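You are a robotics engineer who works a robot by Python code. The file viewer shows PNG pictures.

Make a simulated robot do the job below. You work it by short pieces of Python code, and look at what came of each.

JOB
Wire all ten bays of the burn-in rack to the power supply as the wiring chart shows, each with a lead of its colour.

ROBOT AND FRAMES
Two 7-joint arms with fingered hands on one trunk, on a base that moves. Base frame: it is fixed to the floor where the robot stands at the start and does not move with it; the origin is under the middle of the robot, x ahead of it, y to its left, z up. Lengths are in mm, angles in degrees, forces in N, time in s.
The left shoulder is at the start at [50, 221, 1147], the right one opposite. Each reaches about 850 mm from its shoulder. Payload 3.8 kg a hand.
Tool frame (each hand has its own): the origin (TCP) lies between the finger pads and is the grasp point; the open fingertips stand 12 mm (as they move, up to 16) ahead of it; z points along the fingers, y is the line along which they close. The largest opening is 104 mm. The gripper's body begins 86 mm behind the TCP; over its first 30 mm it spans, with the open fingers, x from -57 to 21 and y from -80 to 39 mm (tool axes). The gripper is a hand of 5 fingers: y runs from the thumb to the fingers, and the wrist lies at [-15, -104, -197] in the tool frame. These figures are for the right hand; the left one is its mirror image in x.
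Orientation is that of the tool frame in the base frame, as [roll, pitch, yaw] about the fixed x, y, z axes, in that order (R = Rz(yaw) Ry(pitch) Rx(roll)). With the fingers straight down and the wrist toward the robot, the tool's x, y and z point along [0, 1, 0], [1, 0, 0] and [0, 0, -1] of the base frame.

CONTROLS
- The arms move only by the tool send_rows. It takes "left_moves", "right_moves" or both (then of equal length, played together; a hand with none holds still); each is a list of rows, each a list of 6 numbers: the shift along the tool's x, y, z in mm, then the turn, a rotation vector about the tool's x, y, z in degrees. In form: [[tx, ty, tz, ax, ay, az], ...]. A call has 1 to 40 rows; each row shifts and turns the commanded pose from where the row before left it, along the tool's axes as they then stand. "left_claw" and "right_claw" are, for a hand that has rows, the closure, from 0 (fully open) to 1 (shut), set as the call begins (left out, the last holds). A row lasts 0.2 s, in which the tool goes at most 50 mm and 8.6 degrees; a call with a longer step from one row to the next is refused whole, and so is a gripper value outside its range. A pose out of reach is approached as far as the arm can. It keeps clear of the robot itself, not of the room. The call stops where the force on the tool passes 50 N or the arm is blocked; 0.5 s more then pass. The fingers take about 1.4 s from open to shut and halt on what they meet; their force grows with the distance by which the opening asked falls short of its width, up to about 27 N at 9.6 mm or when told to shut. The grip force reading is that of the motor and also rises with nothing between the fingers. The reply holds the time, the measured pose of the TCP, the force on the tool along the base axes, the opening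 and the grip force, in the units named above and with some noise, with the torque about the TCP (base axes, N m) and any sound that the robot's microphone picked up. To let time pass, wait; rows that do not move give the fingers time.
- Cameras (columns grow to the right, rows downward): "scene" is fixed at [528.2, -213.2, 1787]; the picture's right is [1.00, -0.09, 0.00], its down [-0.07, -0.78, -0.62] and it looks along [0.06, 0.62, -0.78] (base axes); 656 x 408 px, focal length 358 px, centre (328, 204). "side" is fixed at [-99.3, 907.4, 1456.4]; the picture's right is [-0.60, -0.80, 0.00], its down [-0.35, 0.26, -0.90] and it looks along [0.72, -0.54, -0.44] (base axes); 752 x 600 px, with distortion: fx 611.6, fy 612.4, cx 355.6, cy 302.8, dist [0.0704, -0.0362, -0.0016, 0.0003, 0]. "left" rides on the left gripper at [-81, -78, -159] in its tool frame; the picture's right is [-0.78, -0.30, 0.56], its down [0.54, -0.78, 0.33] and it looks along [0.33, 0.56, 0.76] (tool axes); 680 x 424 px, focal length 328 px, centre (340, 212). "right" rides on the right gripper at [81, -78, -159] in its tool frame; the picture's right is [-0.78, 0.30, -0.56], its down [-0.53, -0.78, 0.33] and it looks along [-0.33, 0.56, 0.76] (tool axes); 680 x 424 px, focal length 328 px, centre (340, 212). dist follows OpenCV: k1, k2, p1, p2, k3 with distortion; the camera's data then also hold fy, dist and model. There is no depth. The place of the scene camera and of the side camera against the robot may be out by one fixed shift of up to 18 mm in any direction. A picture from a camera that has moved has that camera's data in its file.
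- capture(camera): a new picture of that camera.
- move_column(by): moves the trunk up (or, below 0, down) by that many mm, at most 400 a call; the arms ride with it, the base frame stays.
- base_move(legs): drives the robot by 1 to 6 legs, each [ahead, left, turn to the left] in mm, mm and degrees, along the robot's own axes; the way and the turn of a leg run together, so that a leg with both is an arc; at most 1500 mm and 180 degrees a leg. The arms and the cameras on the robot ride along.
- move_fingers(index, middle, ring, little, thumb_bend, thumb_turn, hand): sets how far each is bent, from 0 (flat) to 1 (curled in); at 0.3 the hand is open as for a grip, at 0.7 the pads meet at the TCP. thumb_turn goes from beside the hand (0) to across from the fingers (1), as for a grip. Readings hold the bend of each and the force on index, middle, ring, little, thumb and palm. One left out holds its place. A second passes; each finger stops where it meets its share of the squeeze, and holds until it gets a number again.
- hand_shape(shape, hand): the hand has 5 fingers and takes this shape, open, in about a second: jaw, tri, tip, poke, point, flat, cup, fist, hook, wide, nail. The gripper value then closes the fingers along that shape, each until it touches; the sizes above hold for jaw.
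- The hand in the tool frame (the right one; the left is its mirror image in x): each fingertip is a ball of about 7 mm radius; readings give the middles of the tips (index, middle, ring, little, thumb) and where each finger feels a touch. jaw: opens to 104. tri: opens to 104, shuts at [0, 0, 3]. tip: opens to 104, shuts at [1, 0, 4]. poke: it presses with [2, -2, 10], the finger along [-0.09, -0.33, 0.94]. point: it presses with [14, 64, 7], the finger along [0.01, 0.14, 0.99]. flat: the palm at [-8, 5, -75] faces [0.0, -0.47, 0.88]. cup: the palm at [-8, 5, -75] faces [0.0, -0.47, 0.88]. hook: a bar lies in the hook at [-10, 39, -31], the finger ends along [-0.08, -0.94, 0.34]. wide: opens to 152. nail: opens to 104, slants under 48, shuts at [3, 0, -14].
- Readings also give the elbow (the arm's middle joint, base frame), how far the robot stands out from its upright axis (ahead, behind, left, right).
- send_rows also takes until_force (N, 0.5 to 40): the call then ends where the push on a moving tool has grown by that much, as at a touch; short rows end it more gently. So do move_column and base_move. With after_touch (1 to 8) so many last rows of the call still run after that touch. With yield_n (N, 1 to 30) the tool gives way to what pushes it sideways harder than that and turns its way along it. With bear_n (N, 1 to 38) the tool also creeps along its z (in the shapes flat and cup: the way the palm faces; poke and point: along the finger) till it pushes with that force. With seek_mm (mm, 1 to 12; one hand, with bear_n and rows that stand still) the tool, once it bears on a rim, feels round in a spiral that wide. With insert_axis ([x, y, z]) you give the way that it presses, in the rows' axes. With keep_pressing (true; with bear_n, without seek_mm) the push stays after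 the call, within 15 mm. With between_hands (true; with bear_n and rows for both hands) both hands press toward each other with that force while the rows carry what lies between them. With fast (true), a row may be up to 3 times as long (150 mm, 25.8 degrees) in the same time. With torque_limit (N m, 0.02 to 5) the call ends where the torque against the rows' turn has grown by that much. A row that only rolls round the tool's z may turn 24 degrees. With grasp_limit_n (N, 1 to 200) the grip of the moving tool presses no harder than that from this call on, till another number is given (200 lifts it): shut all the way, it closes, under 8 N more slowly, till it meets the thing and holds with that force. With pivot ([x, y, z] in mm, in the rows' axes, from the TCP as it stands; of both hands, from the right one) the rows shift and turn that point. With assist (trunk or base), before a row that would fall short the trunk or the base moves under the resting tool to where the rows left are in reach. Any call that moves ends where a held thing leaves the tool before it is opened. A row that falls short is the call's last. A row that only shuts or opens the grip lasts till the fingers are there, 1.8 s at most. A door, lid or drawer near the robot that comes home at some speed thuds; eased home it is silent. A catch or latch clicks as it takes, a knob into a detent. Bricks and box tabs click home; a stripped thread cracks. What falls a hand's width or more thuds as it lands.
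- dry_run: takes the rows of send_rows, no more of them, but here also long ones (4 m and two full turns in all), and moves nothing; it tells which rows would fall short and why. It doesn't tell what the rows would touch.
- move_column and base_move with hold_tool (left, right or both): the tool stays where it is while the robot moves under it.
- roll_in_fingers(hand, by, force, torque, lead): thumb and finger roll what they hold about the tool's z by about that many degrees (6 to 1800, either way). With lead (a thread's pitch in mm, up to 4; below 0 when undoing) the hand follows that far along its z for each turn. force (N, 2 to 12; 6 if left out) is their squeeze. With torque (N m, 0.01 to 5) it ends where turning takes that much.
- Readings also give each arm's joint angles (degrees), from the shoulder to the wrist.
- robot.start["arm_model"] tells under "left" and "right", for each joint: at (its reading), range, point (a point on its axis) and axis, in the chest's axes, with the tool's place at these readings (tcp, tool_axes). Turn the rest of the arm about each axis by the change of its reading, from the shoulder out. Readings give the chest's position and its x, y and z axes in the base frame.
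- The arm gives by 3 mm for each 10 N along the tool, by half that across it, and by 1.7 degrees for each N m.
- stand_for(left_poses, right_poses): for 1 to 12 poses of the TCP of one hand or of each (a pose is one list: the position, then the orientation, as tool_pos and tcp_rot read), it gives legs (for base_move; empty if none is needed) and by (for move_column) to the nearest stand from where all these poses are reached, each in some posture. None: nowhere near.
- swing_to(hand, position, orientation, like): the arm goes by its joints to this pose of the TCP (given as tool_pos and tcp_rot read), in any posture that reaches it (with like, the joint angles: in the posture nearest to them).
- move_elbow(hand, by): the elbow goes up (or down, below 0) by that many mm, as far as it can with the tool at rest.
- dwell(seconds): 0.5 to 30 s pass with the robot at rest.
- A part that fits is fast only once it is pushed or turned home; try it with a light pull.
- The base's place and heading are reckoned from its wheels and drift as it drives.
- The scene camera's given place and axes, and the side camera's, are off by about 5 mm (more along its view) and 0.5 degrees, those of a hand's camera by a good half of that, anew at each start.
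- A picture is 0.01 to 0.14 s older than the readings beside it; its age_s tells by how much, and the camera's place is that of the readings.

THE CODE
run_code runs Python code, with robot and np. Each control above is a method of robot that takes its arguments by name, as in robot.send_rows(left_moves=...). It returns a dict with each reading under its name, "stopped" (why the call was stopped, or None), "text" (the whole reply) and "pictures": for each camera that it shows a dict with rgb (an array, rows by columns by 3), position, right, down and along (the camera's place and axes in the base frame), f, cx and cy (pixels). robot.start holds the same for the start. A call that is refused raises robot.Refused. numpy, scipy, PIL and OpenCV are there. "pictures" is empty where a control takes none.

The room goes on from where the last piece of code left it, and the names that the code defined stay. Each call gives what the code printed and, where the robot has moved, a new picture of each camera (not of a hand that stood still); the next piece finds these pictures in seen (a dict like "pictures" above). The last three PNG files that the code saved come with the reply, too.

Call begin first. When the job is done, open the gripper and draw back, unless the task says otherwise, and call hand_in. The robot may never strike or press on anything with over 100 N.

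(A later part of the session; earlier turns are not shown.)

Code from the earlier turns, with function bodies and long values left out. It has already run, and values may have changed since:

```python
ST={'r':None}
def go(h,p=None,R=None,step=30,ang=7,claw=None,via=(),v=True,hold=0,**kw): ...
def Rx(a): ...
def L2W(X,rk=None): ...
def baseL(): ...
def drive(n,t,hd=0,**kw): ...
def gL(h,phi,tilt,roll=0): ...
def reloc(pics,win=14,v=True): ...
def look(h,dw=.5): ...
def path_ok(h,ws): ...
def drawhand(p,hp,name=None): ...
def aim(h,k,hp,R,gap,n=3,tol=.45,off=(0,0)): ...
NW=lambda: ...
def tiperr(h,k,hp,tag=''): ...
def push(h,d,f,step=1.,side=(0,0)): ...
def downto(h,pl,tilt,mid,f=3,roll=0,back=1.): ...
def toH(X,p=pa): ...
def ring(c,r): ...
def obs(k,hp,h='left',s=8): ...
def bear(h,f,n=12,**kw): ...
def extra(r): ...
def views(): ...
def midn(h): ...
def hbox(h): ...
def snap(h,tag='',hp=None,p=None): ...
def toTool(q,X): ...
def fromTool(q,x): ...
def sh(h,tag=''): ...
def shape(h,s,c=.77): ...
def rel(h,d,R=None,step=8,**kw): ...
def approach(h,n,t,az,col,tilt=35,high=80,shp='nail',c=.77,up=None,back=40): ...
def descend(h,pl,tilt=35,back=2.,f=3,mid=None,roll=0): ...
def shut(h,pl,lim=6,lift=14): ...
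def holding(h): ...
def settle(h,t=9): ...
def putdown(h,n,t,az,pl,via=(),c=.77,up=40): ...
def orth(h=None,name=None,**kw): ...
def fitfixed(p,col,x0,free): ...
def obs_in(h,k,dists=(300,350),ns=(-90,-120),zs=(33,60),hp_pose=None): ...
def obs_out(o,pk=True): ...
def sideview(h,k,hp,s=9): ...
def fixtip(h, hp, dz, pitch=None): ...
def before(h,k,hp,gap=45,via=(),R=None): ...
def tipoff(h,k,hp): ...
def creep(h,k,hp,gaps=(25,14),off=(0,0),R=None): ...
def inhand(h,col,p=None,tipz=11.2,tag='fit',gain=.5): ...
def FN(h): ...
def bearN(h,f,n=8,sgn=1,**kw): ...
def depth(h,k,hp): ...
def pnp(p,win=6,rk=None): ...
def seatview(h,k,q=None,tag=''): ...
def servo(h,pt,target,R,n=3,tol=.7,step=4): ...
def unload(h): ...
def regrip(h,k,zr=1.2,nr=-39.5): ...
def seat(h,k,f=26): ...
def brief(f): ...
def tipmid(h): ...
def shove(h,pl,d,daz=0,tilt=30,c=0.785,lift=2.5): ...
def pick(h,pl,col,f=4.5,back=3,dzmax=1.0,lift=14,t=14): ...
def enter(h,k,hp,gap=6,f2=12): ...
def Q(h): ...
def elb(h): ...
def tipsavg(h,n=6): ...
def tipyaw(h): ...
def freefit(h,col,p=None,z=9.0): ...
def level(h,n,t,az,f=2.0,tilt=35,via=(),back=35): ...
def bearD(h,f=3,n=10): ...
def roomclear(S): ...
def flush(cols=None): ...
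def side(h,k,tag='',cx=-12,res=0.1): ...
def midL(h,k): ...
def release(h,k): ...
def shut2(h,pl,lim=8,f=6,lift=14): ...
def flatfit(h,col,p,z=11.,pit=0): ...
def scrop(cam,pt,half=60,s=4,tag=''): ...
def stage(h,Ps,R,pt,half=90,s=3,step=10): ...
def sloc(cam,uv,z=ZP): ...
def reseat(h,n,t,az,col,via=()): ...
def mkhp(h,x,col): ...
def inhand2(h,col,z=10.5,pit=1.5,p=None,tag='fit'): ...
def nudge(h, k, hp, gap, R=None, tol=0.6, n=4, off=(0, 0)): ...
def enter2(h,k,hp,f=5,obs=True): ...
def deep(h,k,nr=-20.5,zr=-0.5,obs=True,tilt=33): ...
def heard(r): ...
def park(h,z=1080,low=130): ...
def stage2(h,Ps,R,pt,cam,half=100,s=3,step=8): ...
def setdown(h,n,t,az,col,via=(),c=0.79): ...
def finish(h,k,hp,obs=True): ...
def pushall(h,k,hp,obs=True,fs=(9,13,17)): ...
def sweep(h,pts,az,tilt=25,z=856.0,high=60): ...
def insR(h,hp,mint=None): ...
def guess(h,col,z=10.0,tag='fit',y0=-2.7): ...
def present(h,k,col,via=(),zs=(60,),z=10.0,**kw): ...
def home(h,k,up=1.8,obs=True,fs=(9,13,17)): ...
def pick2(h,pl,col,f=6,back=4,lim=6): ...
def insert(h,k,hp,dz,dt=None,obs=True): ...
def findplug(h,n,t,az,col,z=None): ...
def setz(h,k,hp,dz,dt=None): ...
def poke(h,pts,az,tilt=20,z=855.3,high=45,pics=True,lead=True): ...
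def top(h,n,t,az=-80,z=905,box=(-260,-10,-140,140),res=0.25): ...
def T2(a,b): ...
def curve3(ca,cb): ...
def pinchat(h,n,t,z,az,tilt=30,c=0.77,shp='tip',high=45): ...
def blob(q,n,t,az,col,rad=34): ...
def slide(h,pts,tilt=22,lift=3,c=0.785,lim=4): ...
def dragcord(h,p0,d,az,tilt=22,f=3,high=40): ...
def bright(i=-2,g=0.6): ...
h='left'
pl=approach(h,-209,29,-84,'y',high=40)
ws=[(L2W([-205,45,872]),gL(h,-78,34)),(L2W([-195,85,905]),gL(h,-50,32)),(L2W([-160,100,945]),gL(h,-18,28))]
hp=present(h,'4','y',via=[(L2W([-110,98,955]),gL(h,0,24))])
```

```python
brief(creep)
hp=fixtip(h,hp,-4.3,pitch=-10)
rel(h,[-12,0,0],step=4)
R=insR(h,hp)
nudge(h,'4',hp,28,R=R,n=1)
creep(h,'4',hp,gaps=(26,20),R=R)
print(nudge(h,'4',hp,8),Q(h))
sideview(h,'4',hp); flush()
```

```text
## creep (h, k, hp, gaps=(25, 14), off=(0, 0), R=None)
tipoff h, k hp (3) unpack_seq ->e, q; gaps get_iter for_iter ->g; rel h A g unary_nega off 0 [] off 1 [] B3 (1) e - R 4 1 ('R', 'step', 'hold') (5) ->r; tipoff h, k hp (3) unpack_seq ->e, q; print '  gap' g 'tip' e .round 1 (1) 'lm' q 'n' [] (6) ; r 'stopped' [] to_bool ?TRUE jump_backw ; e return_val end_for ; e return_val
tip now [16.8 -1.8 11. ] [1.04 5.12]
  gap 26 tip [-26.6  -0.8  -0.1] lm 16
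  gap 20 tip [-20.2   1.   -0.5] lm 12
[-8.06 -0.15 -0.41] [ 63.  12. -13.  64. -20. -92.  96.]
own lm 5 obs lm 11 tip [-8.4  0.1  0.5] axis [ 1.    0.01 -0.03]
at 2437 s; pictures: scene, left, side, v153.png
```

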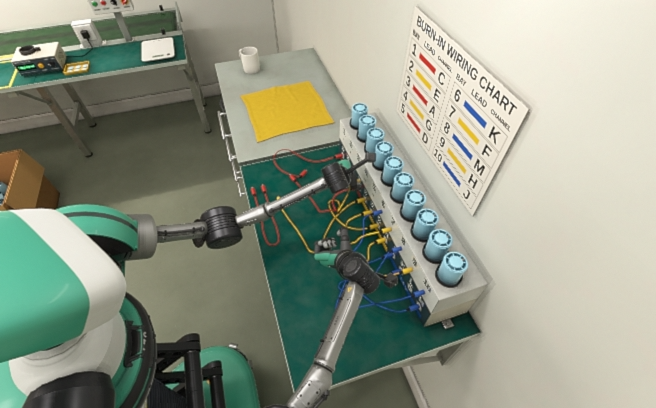

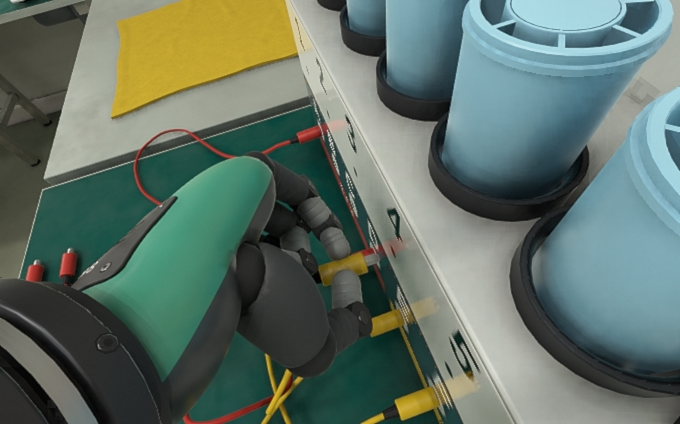

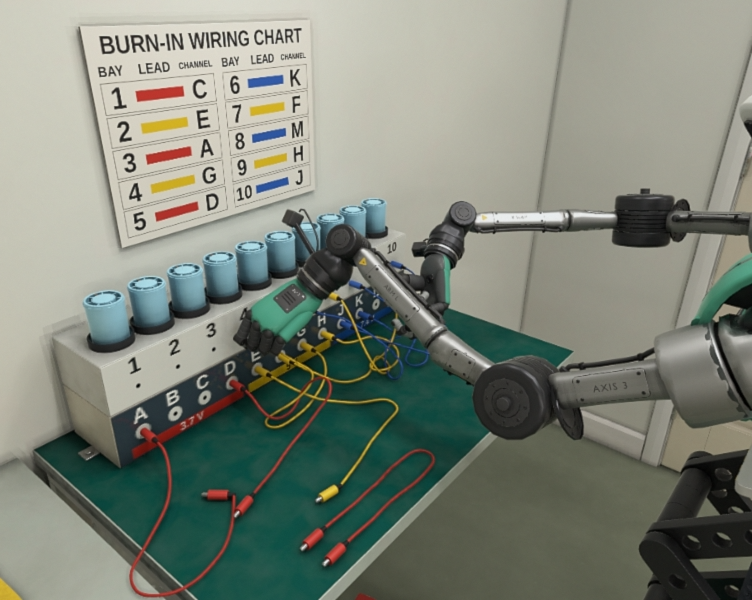

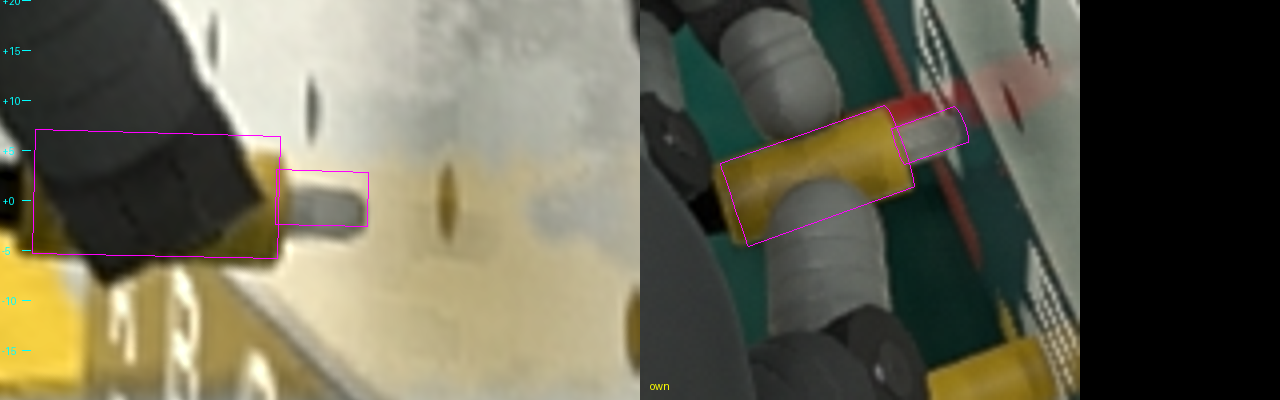

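```python
got=insert(h,'4',hp,-1.1); print(got)
flush()
```

```text
at [-2.8  0.7 -1.3]
mouth [-14.   97.4 954.9] F [-2.6 -0.3 -0.3] w 6.3 g 3.2 I3.3:[-2.8, 4.2, -11.3] T3.4:[-2.9, -7.4, -13.0] 
 depth [ 3.3 -0.7  1.2]
b5 [-12.6  99.1 953.6] F [-3.3  0.2  0.2] w 4.9 g 12.3 I11.0:[-3.9, 3.8, -8.2] T10.3:[-2.1, -7.1, -9.7] 
 depth [ 4.7  1.  -0.1]
b9 [-10.3  97.9 954.1] F [-6.3  0.6 -1.1] w 4.2 g 23.4 I21.1:[-3.2, 5.0, -7.8] T20.0:[-2.7, -6.9, -9.5] 
 depth [ 6.9 -0.1  0.4]
b13 [ -7.6  99.5 954.4] F [-12.   0.  -1.] w 4.2 g 24.0 I21.1:[-2.5, 3.5, -7.4] T21.2:[-2.6, -6.9, -9.7] 
 depth [9.7 1.4 0.7]
   >> ['heard: snap']
b17 [ -3.8  98.  952.8] F [-14.5   0.2  -1.6] w 4.2 g 23.8 I21.8:[-3.2, 4.8, -8.0] T21.5:[-1.1, -6.9, -9.3] 
 depth [13.5 -0.1 -1. ]
True
at 2456 s; pictures: scene, left, side, v154.png
```

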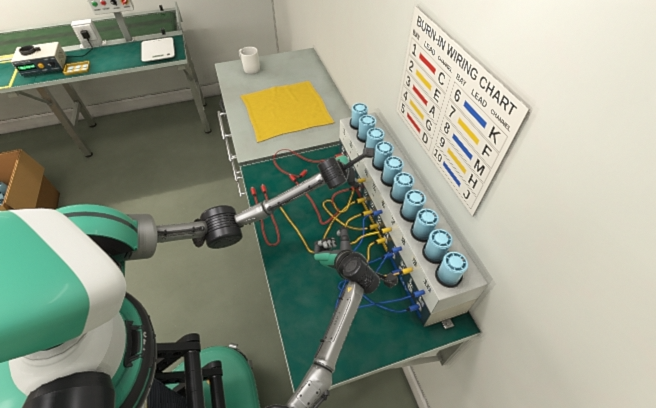

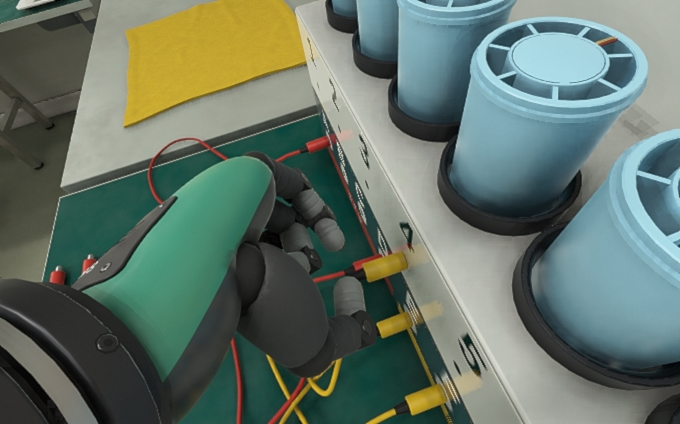

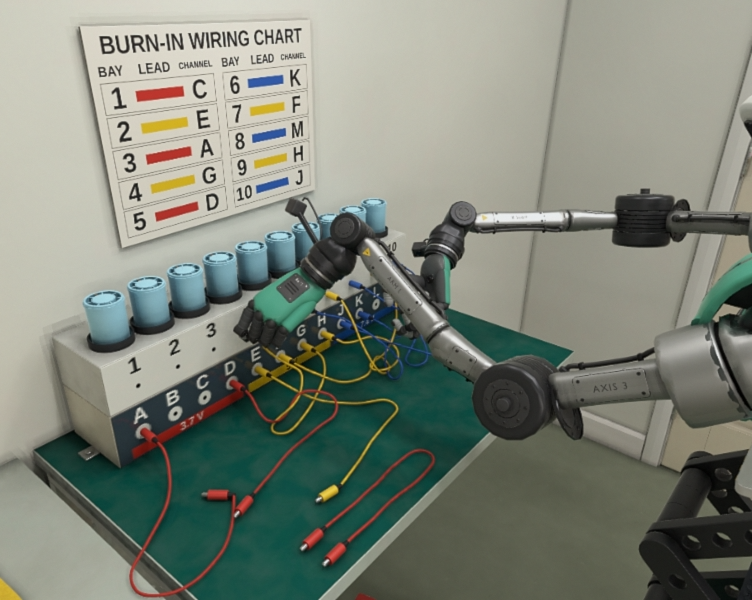

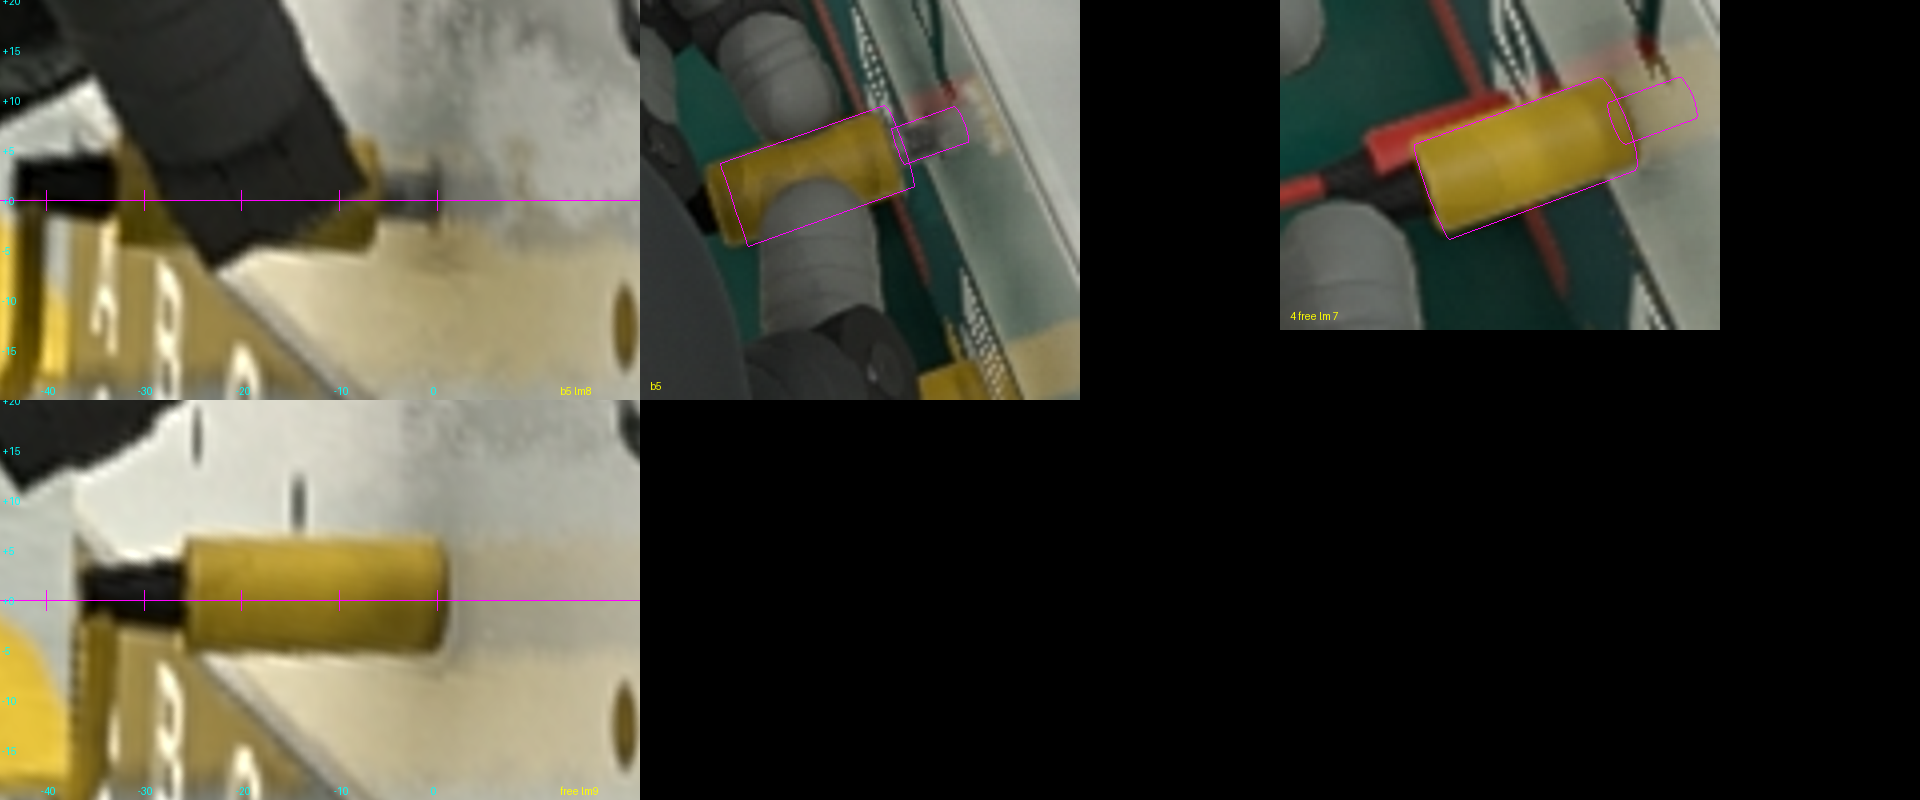

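```python
rel(h,[-60,0,35],step=12)
obs_out('right')
park('left')
drive(-745,480)
h='right'
shape(h,'nail',0.8)
go(h,L2W([-270,70,1010]),gL(h,60,35),step=25,v=False); print(Q(h))
reloc([look('right')],win=26); reloc([look('right')])
print(baseL())
top(h,-280,130,78,935,box=(-370,-10,-20,420),res=0.36)
flush()
```

```text
park right None [-3.4, 75.8, 37.2, 135.0, 81.4, -74.1, 64.4]
 q [  29.   44.   18.  135.   64. -104.   55.] [-594. -685.  967.]
park left None [-3.2, 76.5, 37.4, 135.0, 81.9, -74.0, 64.6]
 q [  29.   44.   18.  135.   64. -104.   56.] [-593.  177.  968.]
base [-743.77  488.18    0.47] None
[ 12.  40.  36. 118.  57. -90.  39.]
reloc [29] moved [ 3.75 14.67  0.68] res 0.04
reloc [28] moved [-0.07  0.01  0.  ] res 0.03
[-746.67  484.57   -0.21]
at 2483 s; pictures: scene, right, left, side, t155.png
```

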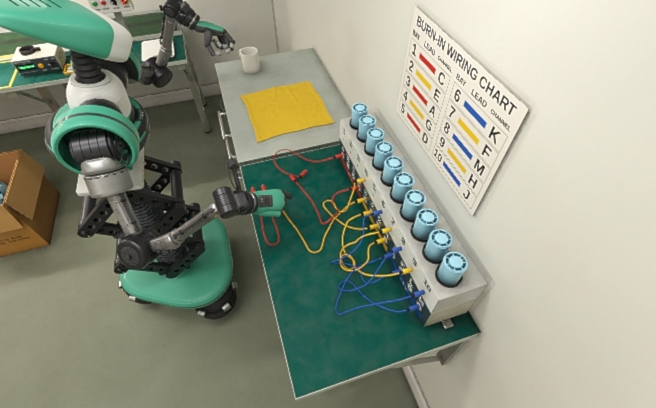

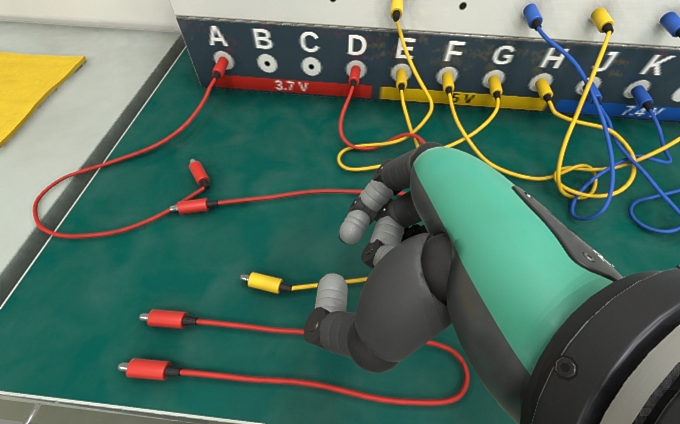

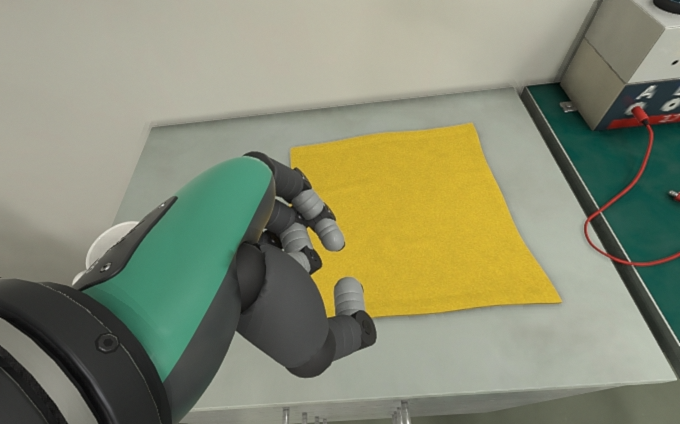

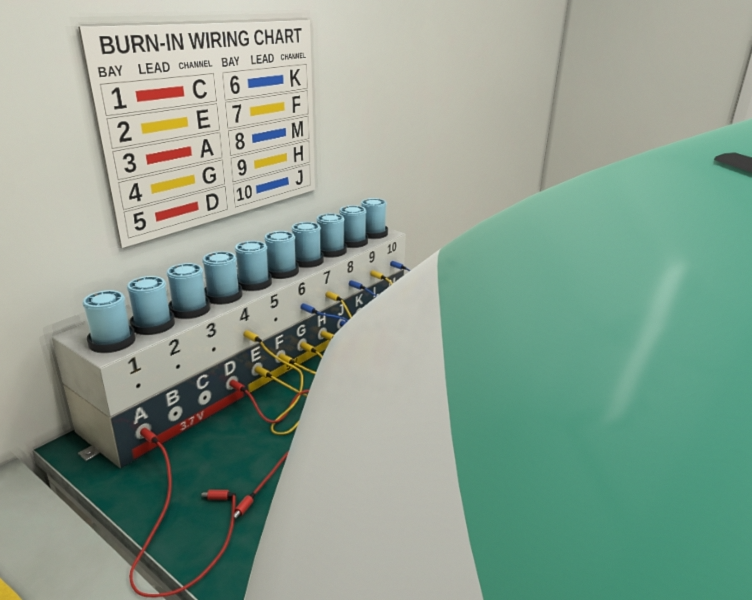

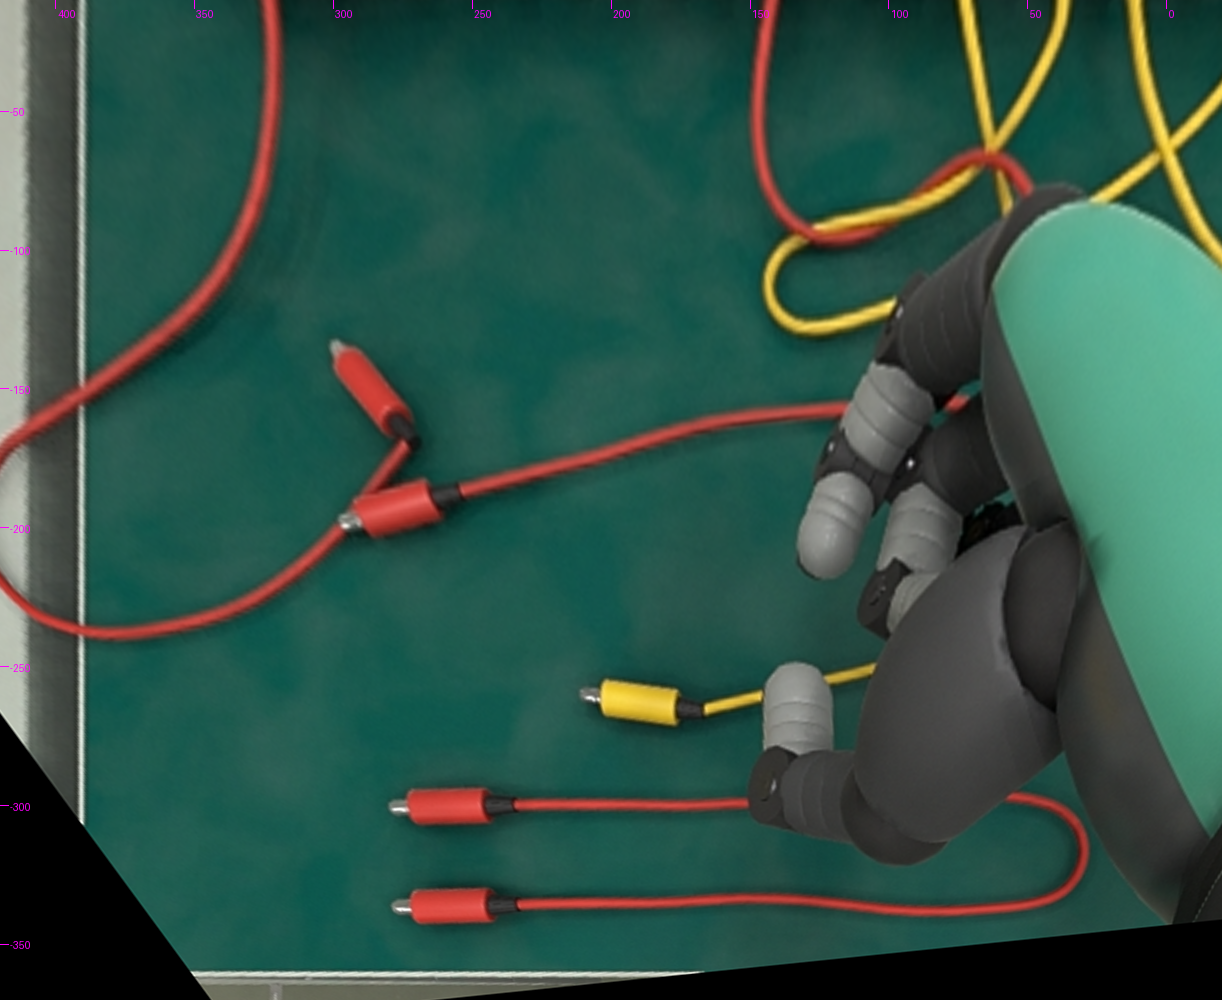

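```python
pinchat(h,-189.5,261,854.3,108,tilt=22,c=0.88,high=45)
flush()
```

```text
corr [2.6 0.9 0. ] lm 7
right at [442.5 709.6 857. ] err [-0.94 -1.23  1.4 ] 0.4 F [-0.5, -0.3, 1.5] w 11.5 STOP stopped in row 8 (right hand): the force on the tool changed by as much as was asked; the commanded pose now lies on the row's line, as far along as the tool got
down [-189.4  258.2  857. ] F [-0.6 -0.1  1.5] w 11.5 g 0.0 T1.1:[-4.5, -16.4, 11.4] stopped in row 8 (right hand): the force on the tool changed by as muc
mid cam [-189.9  260.3  856.2] kin [-190.9  259.1  855.8]
at 2494 s; pictures: scene, right, side, v156.png
```

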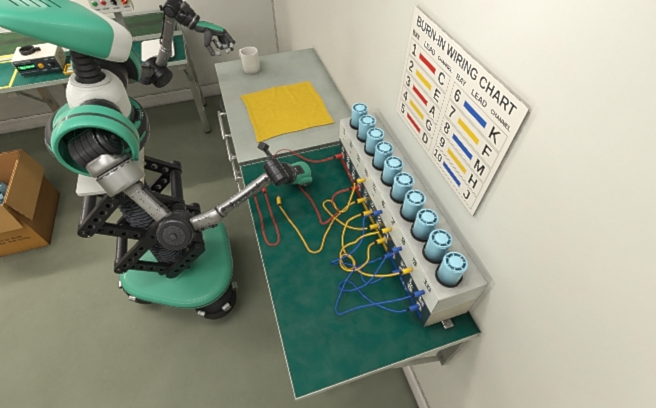

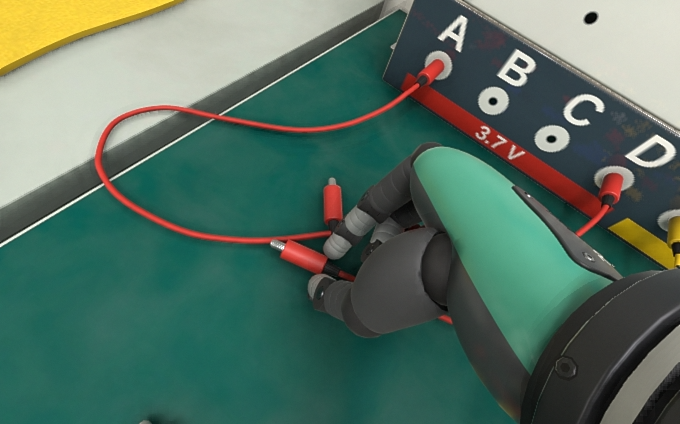

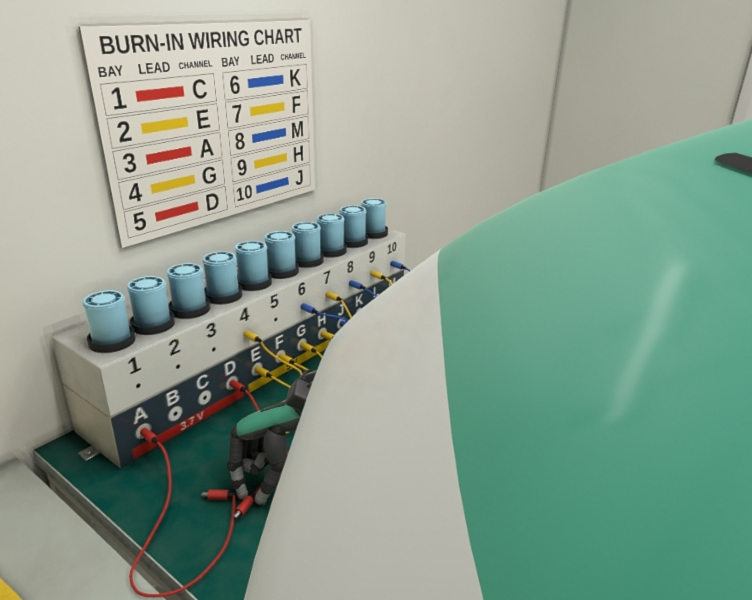

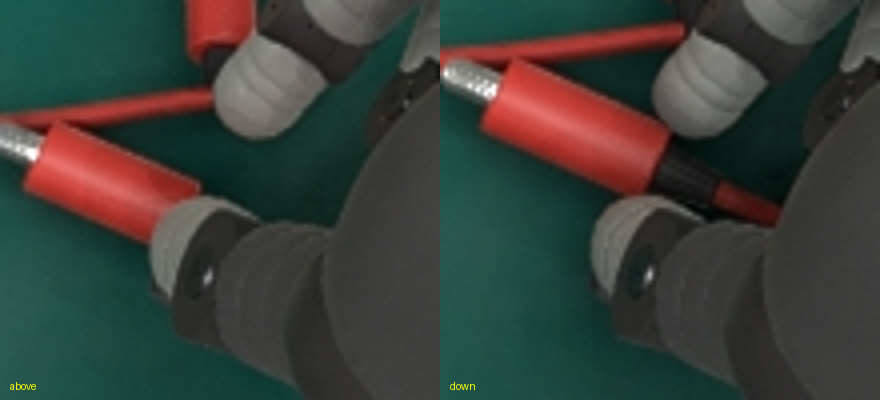

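```python
slide(h,[(-197,248,110),(-200,212,112)],lift=0.8,c=0.84)
pl=approach(h,-205,229,108,'r',high=12)
flush()
```

```text
shut [-189.   257.2  858.5] F [ 0.4 -1.2  2.9] w 0.2 g 4.7 I5.7:[2.6, 0.3, 6.1] T6.3:[-0.2, -7.0, 6.2] 
moved [-199.6  212.2  858.2] F [-0.4 -0.3 -0.5] w 0.2 g 4.4  
dn [-199.6  212.7  858.3] F [ 0.  -0.5  0.4] w 0.2 g 3.4  
q [ 34.  35.   2.  82.  75. -84.  -8.] elbow [-566.   94.  943.]
blob [  21.8 -203.3  250.7  123.5  331.5]
plug [-203.2  250.2  853. ] az 124.9 lm 5 rep [ 0.4  0.4 -0.4] rms 0.075
at 2510 s; pictures: scene, right, side, v157.png
```

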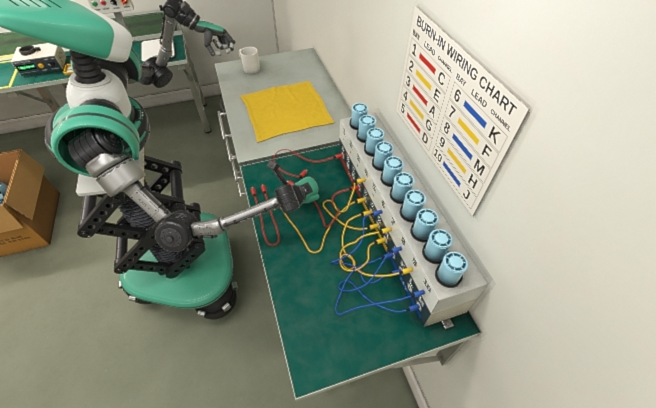

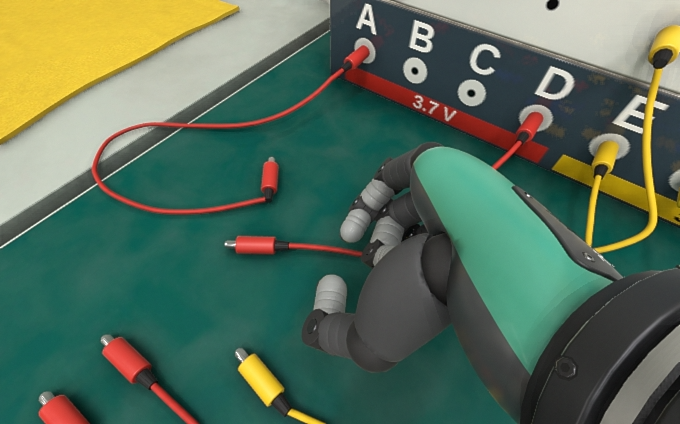

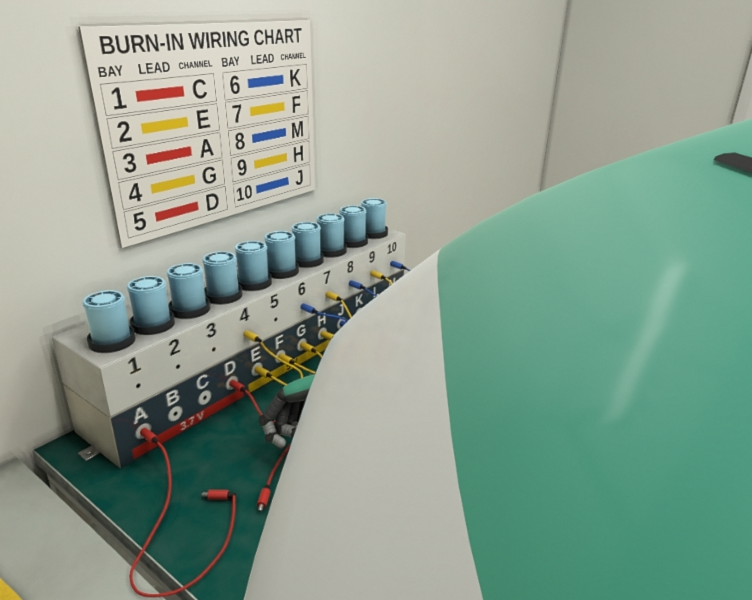

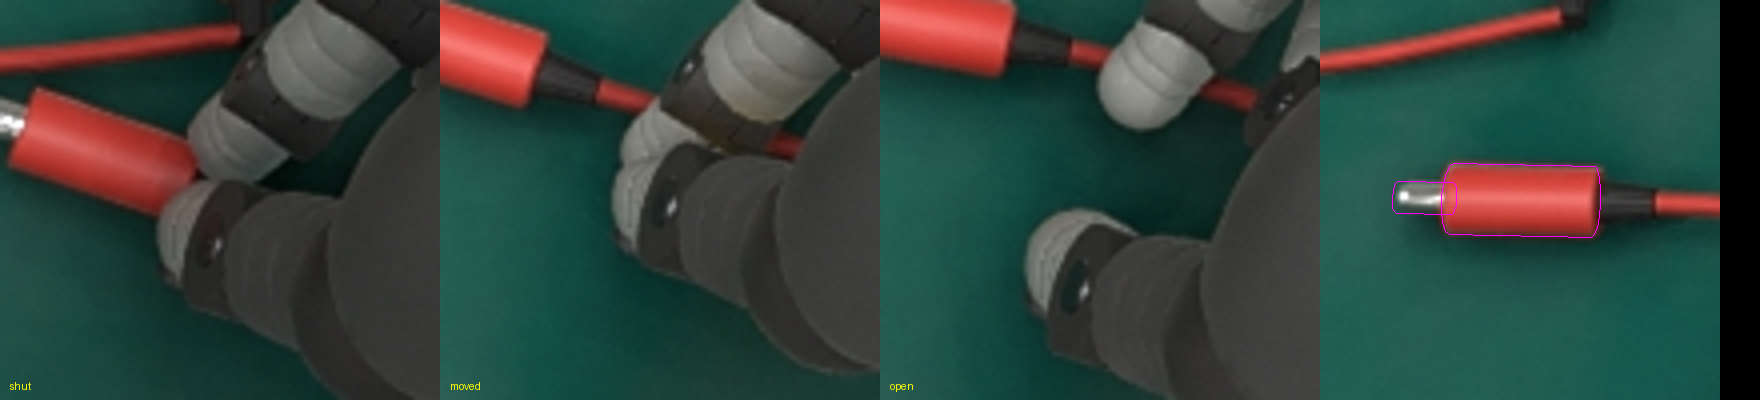

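```python
hp=pick2(h,pl,'r',back=3)
if hp and ST['r'][h+'_width']>4.4:
    ws=[(L2W([-205,246,880]),gL(h,118,35)),(L2W([-215,200,915]),gL(h,80,34)),(L2W([-215,130,950]),gL(h,42,33))]
    if path_ok(h,ws): go(h,*ws[-1],via=ws[:-1],step=9,ang=4,v=False)
    drive(-734,410,hold_tool='right'); reloc([look('right')])
    sh(h,'up'); hp=guess(h,'r'); scrop('scene',[-140,100,880],60,5,'up')
flush()
```

```text
down [-204.4  253.1  839.7] F [-0.7 -0.4  6.2] w 23.5 g 0.0 I1.3:[-2.4, 38.4, -17.4] R4.3:[-34.0, 24.0, -28.8] L0.5:[-48.7, 16.2, -39.4] 
plug from pinch (along,left,up) [ 2.5 -1.  -0.4] lm 0 dz -2.2
shut [-204.4  255.9  840.7] F [1.5 0.6 4.5] w 7.3 g 6.0 I6.2:[3.6, 4.6, -14.1] R0.6:[-32.9, 16.6, -29.8] L1.2:[-47.4, 9.6, -40.3] T5.6:[1.8, -7.3, -13.6] 
lift [-206.   253.5  853.2] F [-0.4  0.6  0.7] w 7.1 g 2.7 I2.7:[2.7, 5.3, -13.5] T2.8:[0.4, -6.6, -12.4] 
   flat yaw 0.7 -> pitch 6.2 w 7.1
inhand [-4.4  1.5 10.   4.7  6.2] tip [16.9  3.3 12.3] 0.204
base [-733.53  413.97   -0.01] None
reloc [17] moved [-0.41  1.91  0.18] res 0.03
up [-212.4  130.9  947.9] F [-0.6  0.3 -0.7] w 7.3 g 3.4 I2.7:[3.5, 5.3, -12.7] T2.7:[2.2, -7.4, -13.7] 
   flat yaw -2.3 -> pitch 11.6 w 7.3
inhand [-3.9  1.2 10.   9.4 11.6] tip [16.9  4.6 14.3] 0.149
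at 2529 s; pictures: scene, right, left, side, v158.png
```

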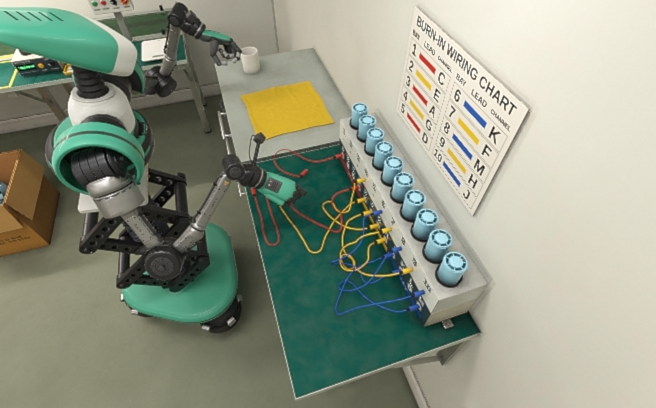

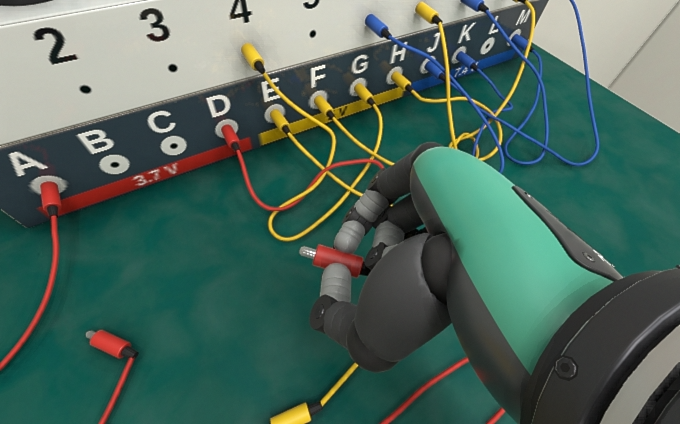

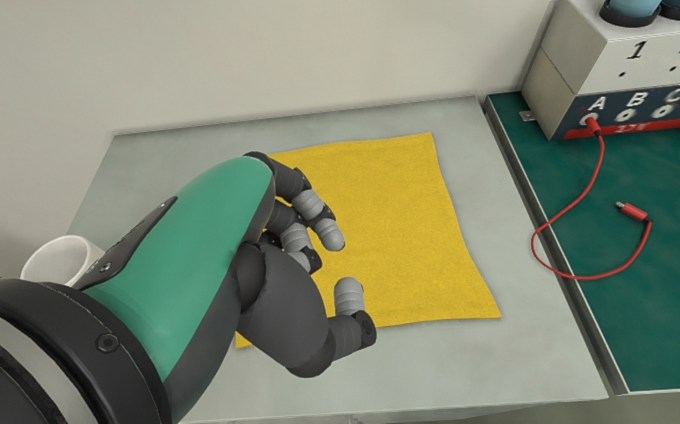

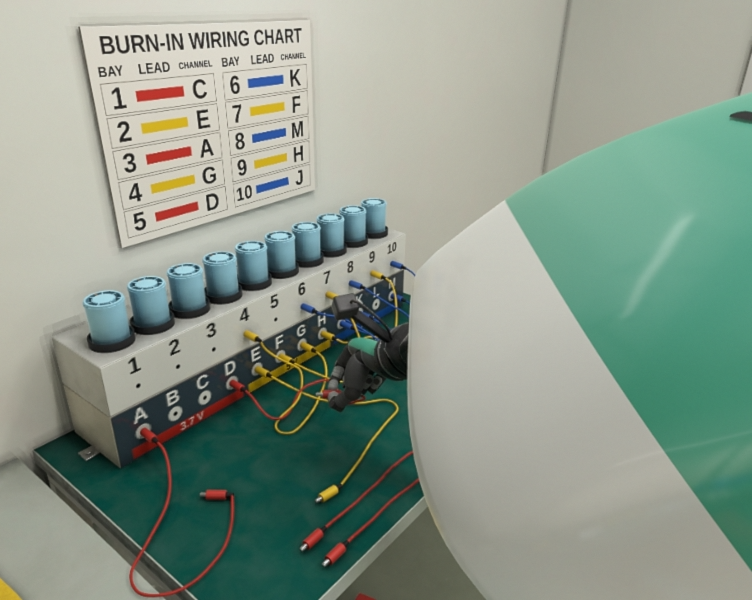

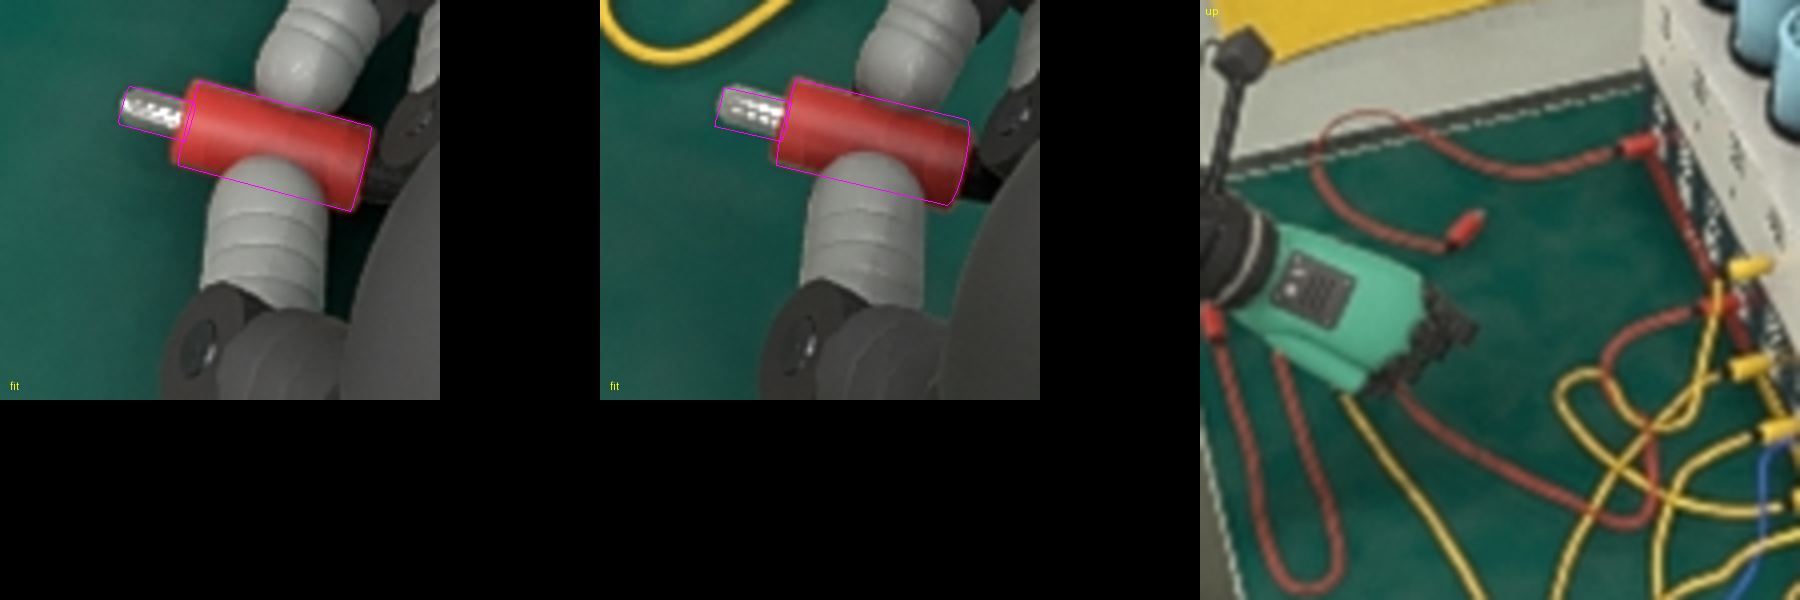

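```python
hp=present(h,'5','r',via=[(L2W([-175,65,960]),gL(h,15,31)),(L2W([-115,33,958]),gL(h,-3,28))])
flush()
```

```text
flat yaw -2.3 -> pitch 11.6 w 7.3
inhand [-3.9  1.2 10.   9.5 11.6] tip [16.9  4.7 14.3] 0.147
before [-66.8  29.9 950.8] F [-0.4 -0.5 -0.3] w 7.3 g 3.1 I2.7:[2.4, 5.0, -13.3] T2.7:[2.1, -7.0, -13.3] 
q [  63.   16.  -16.   67.  -18. -105.   99.] elbow [-436.  118. 1002.]
   flat yaw 0.0 -> pitch 7.3 w 7.3
inhand [-3.8  1.4 10.   4.9  7.3] tip [17.4  3.2 12.7] 0.171
  gap 32 tip [-31.6   2.3   2.4] lm 7
  gap 22 tip [-22.3  -1.2   1.8] lm 4
 at [-6.9  0.7 -0.6] [ 66.  15. -16.  59. -18. -94. 100.] clear 10.0
view [ -90.  382. 1023.] [ 84.  10. -77.  63. -58.  55. -36.] m 33 cl 71
own lm 0 obs lm 6 tip [-5.4 -0.1 -2.3] axis [ 1.   -0.01 -0.03]
at 2549 s; pictures: scene, right, left, side, v159.png
```

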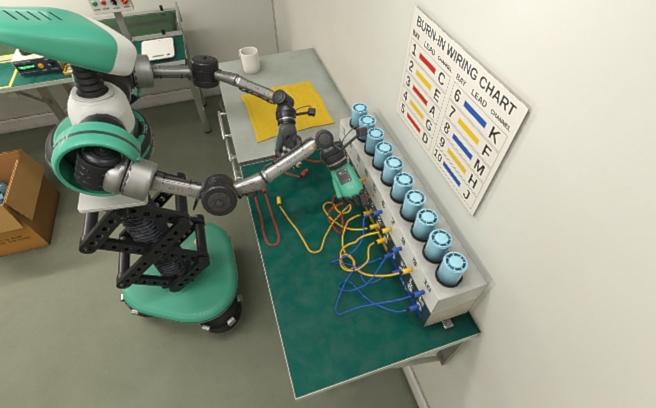

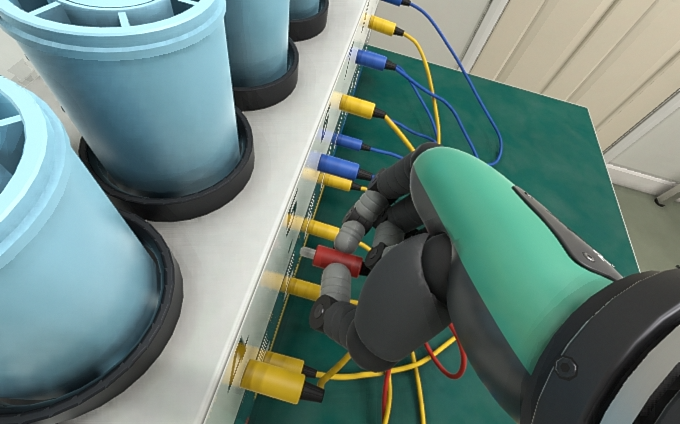

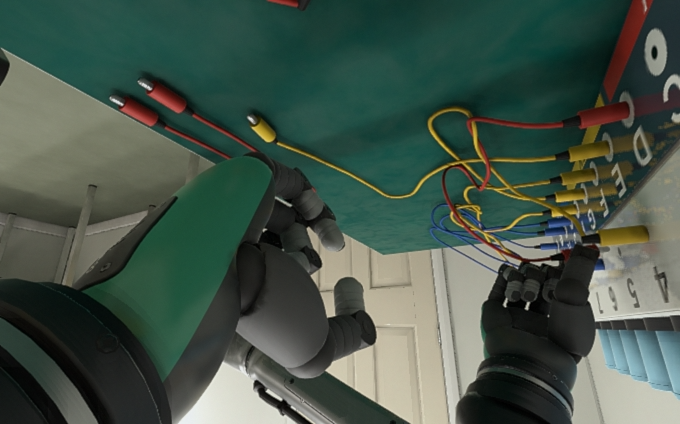

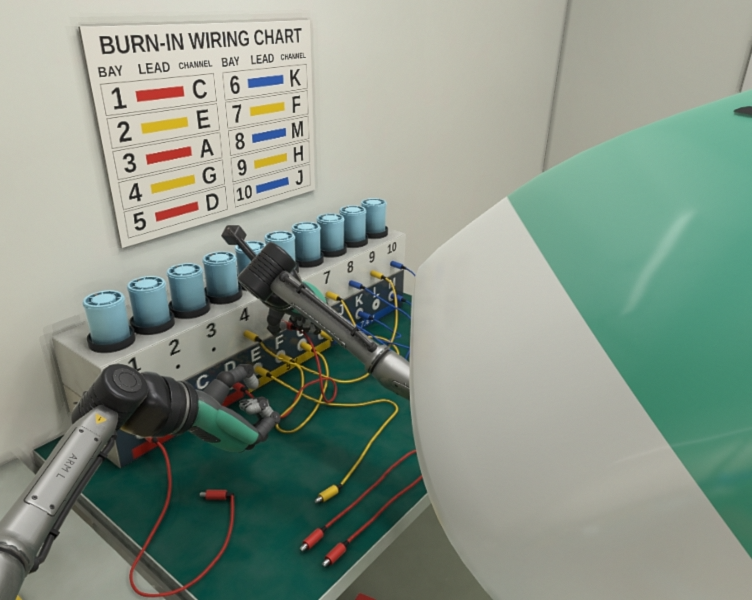

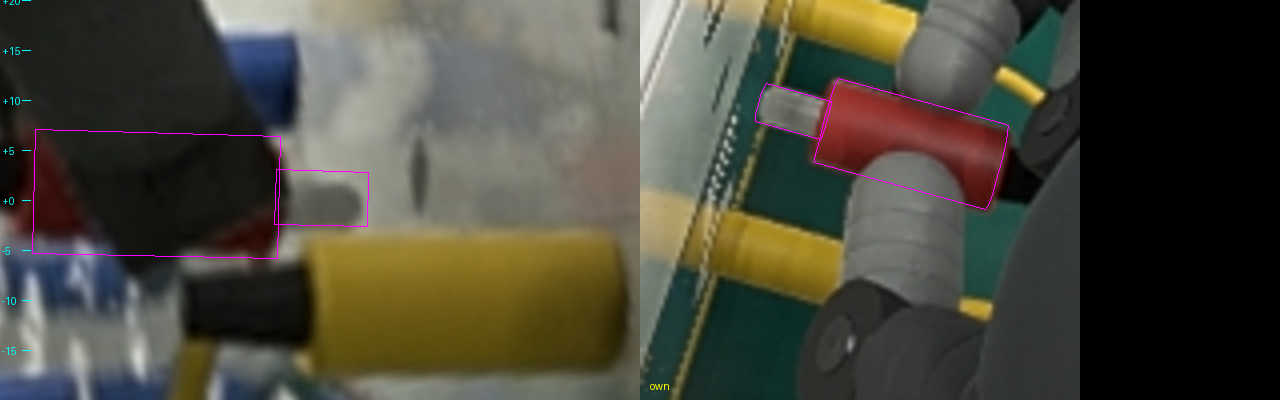

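```python
hp=fixtip(h,hp,-0.7,pitch=-3.5)
rel(h,[-14,0,1],step=4)
R=insR(h,hp)
nudge(h,'5',hp,28,R=R,n=1)
creep(h,'5',hp,gaps=(26,20),R=R)
print(nudge(h,'5',hp,8),Q(h))
sideview(h,'5',hp); flush()
```

```text
tip now [17.7  2.9 12. ] [3.27 3.8 ]
  gap 26 tip [-25.7   0.5  -1. ] lm 7
  gap 20 tip [-19.7  -0.    0.6] lm 7
[-7.71  0.04  0.09] [ 62.  16. -15.  64. -18. -92. 100.]
own lm 4 obs lm 6 tip [-7.3  0.6 -0.5] axis [ 1.   -0.   -0.03]
at 2556 s; pictures: scene, right, side, v160.png
```

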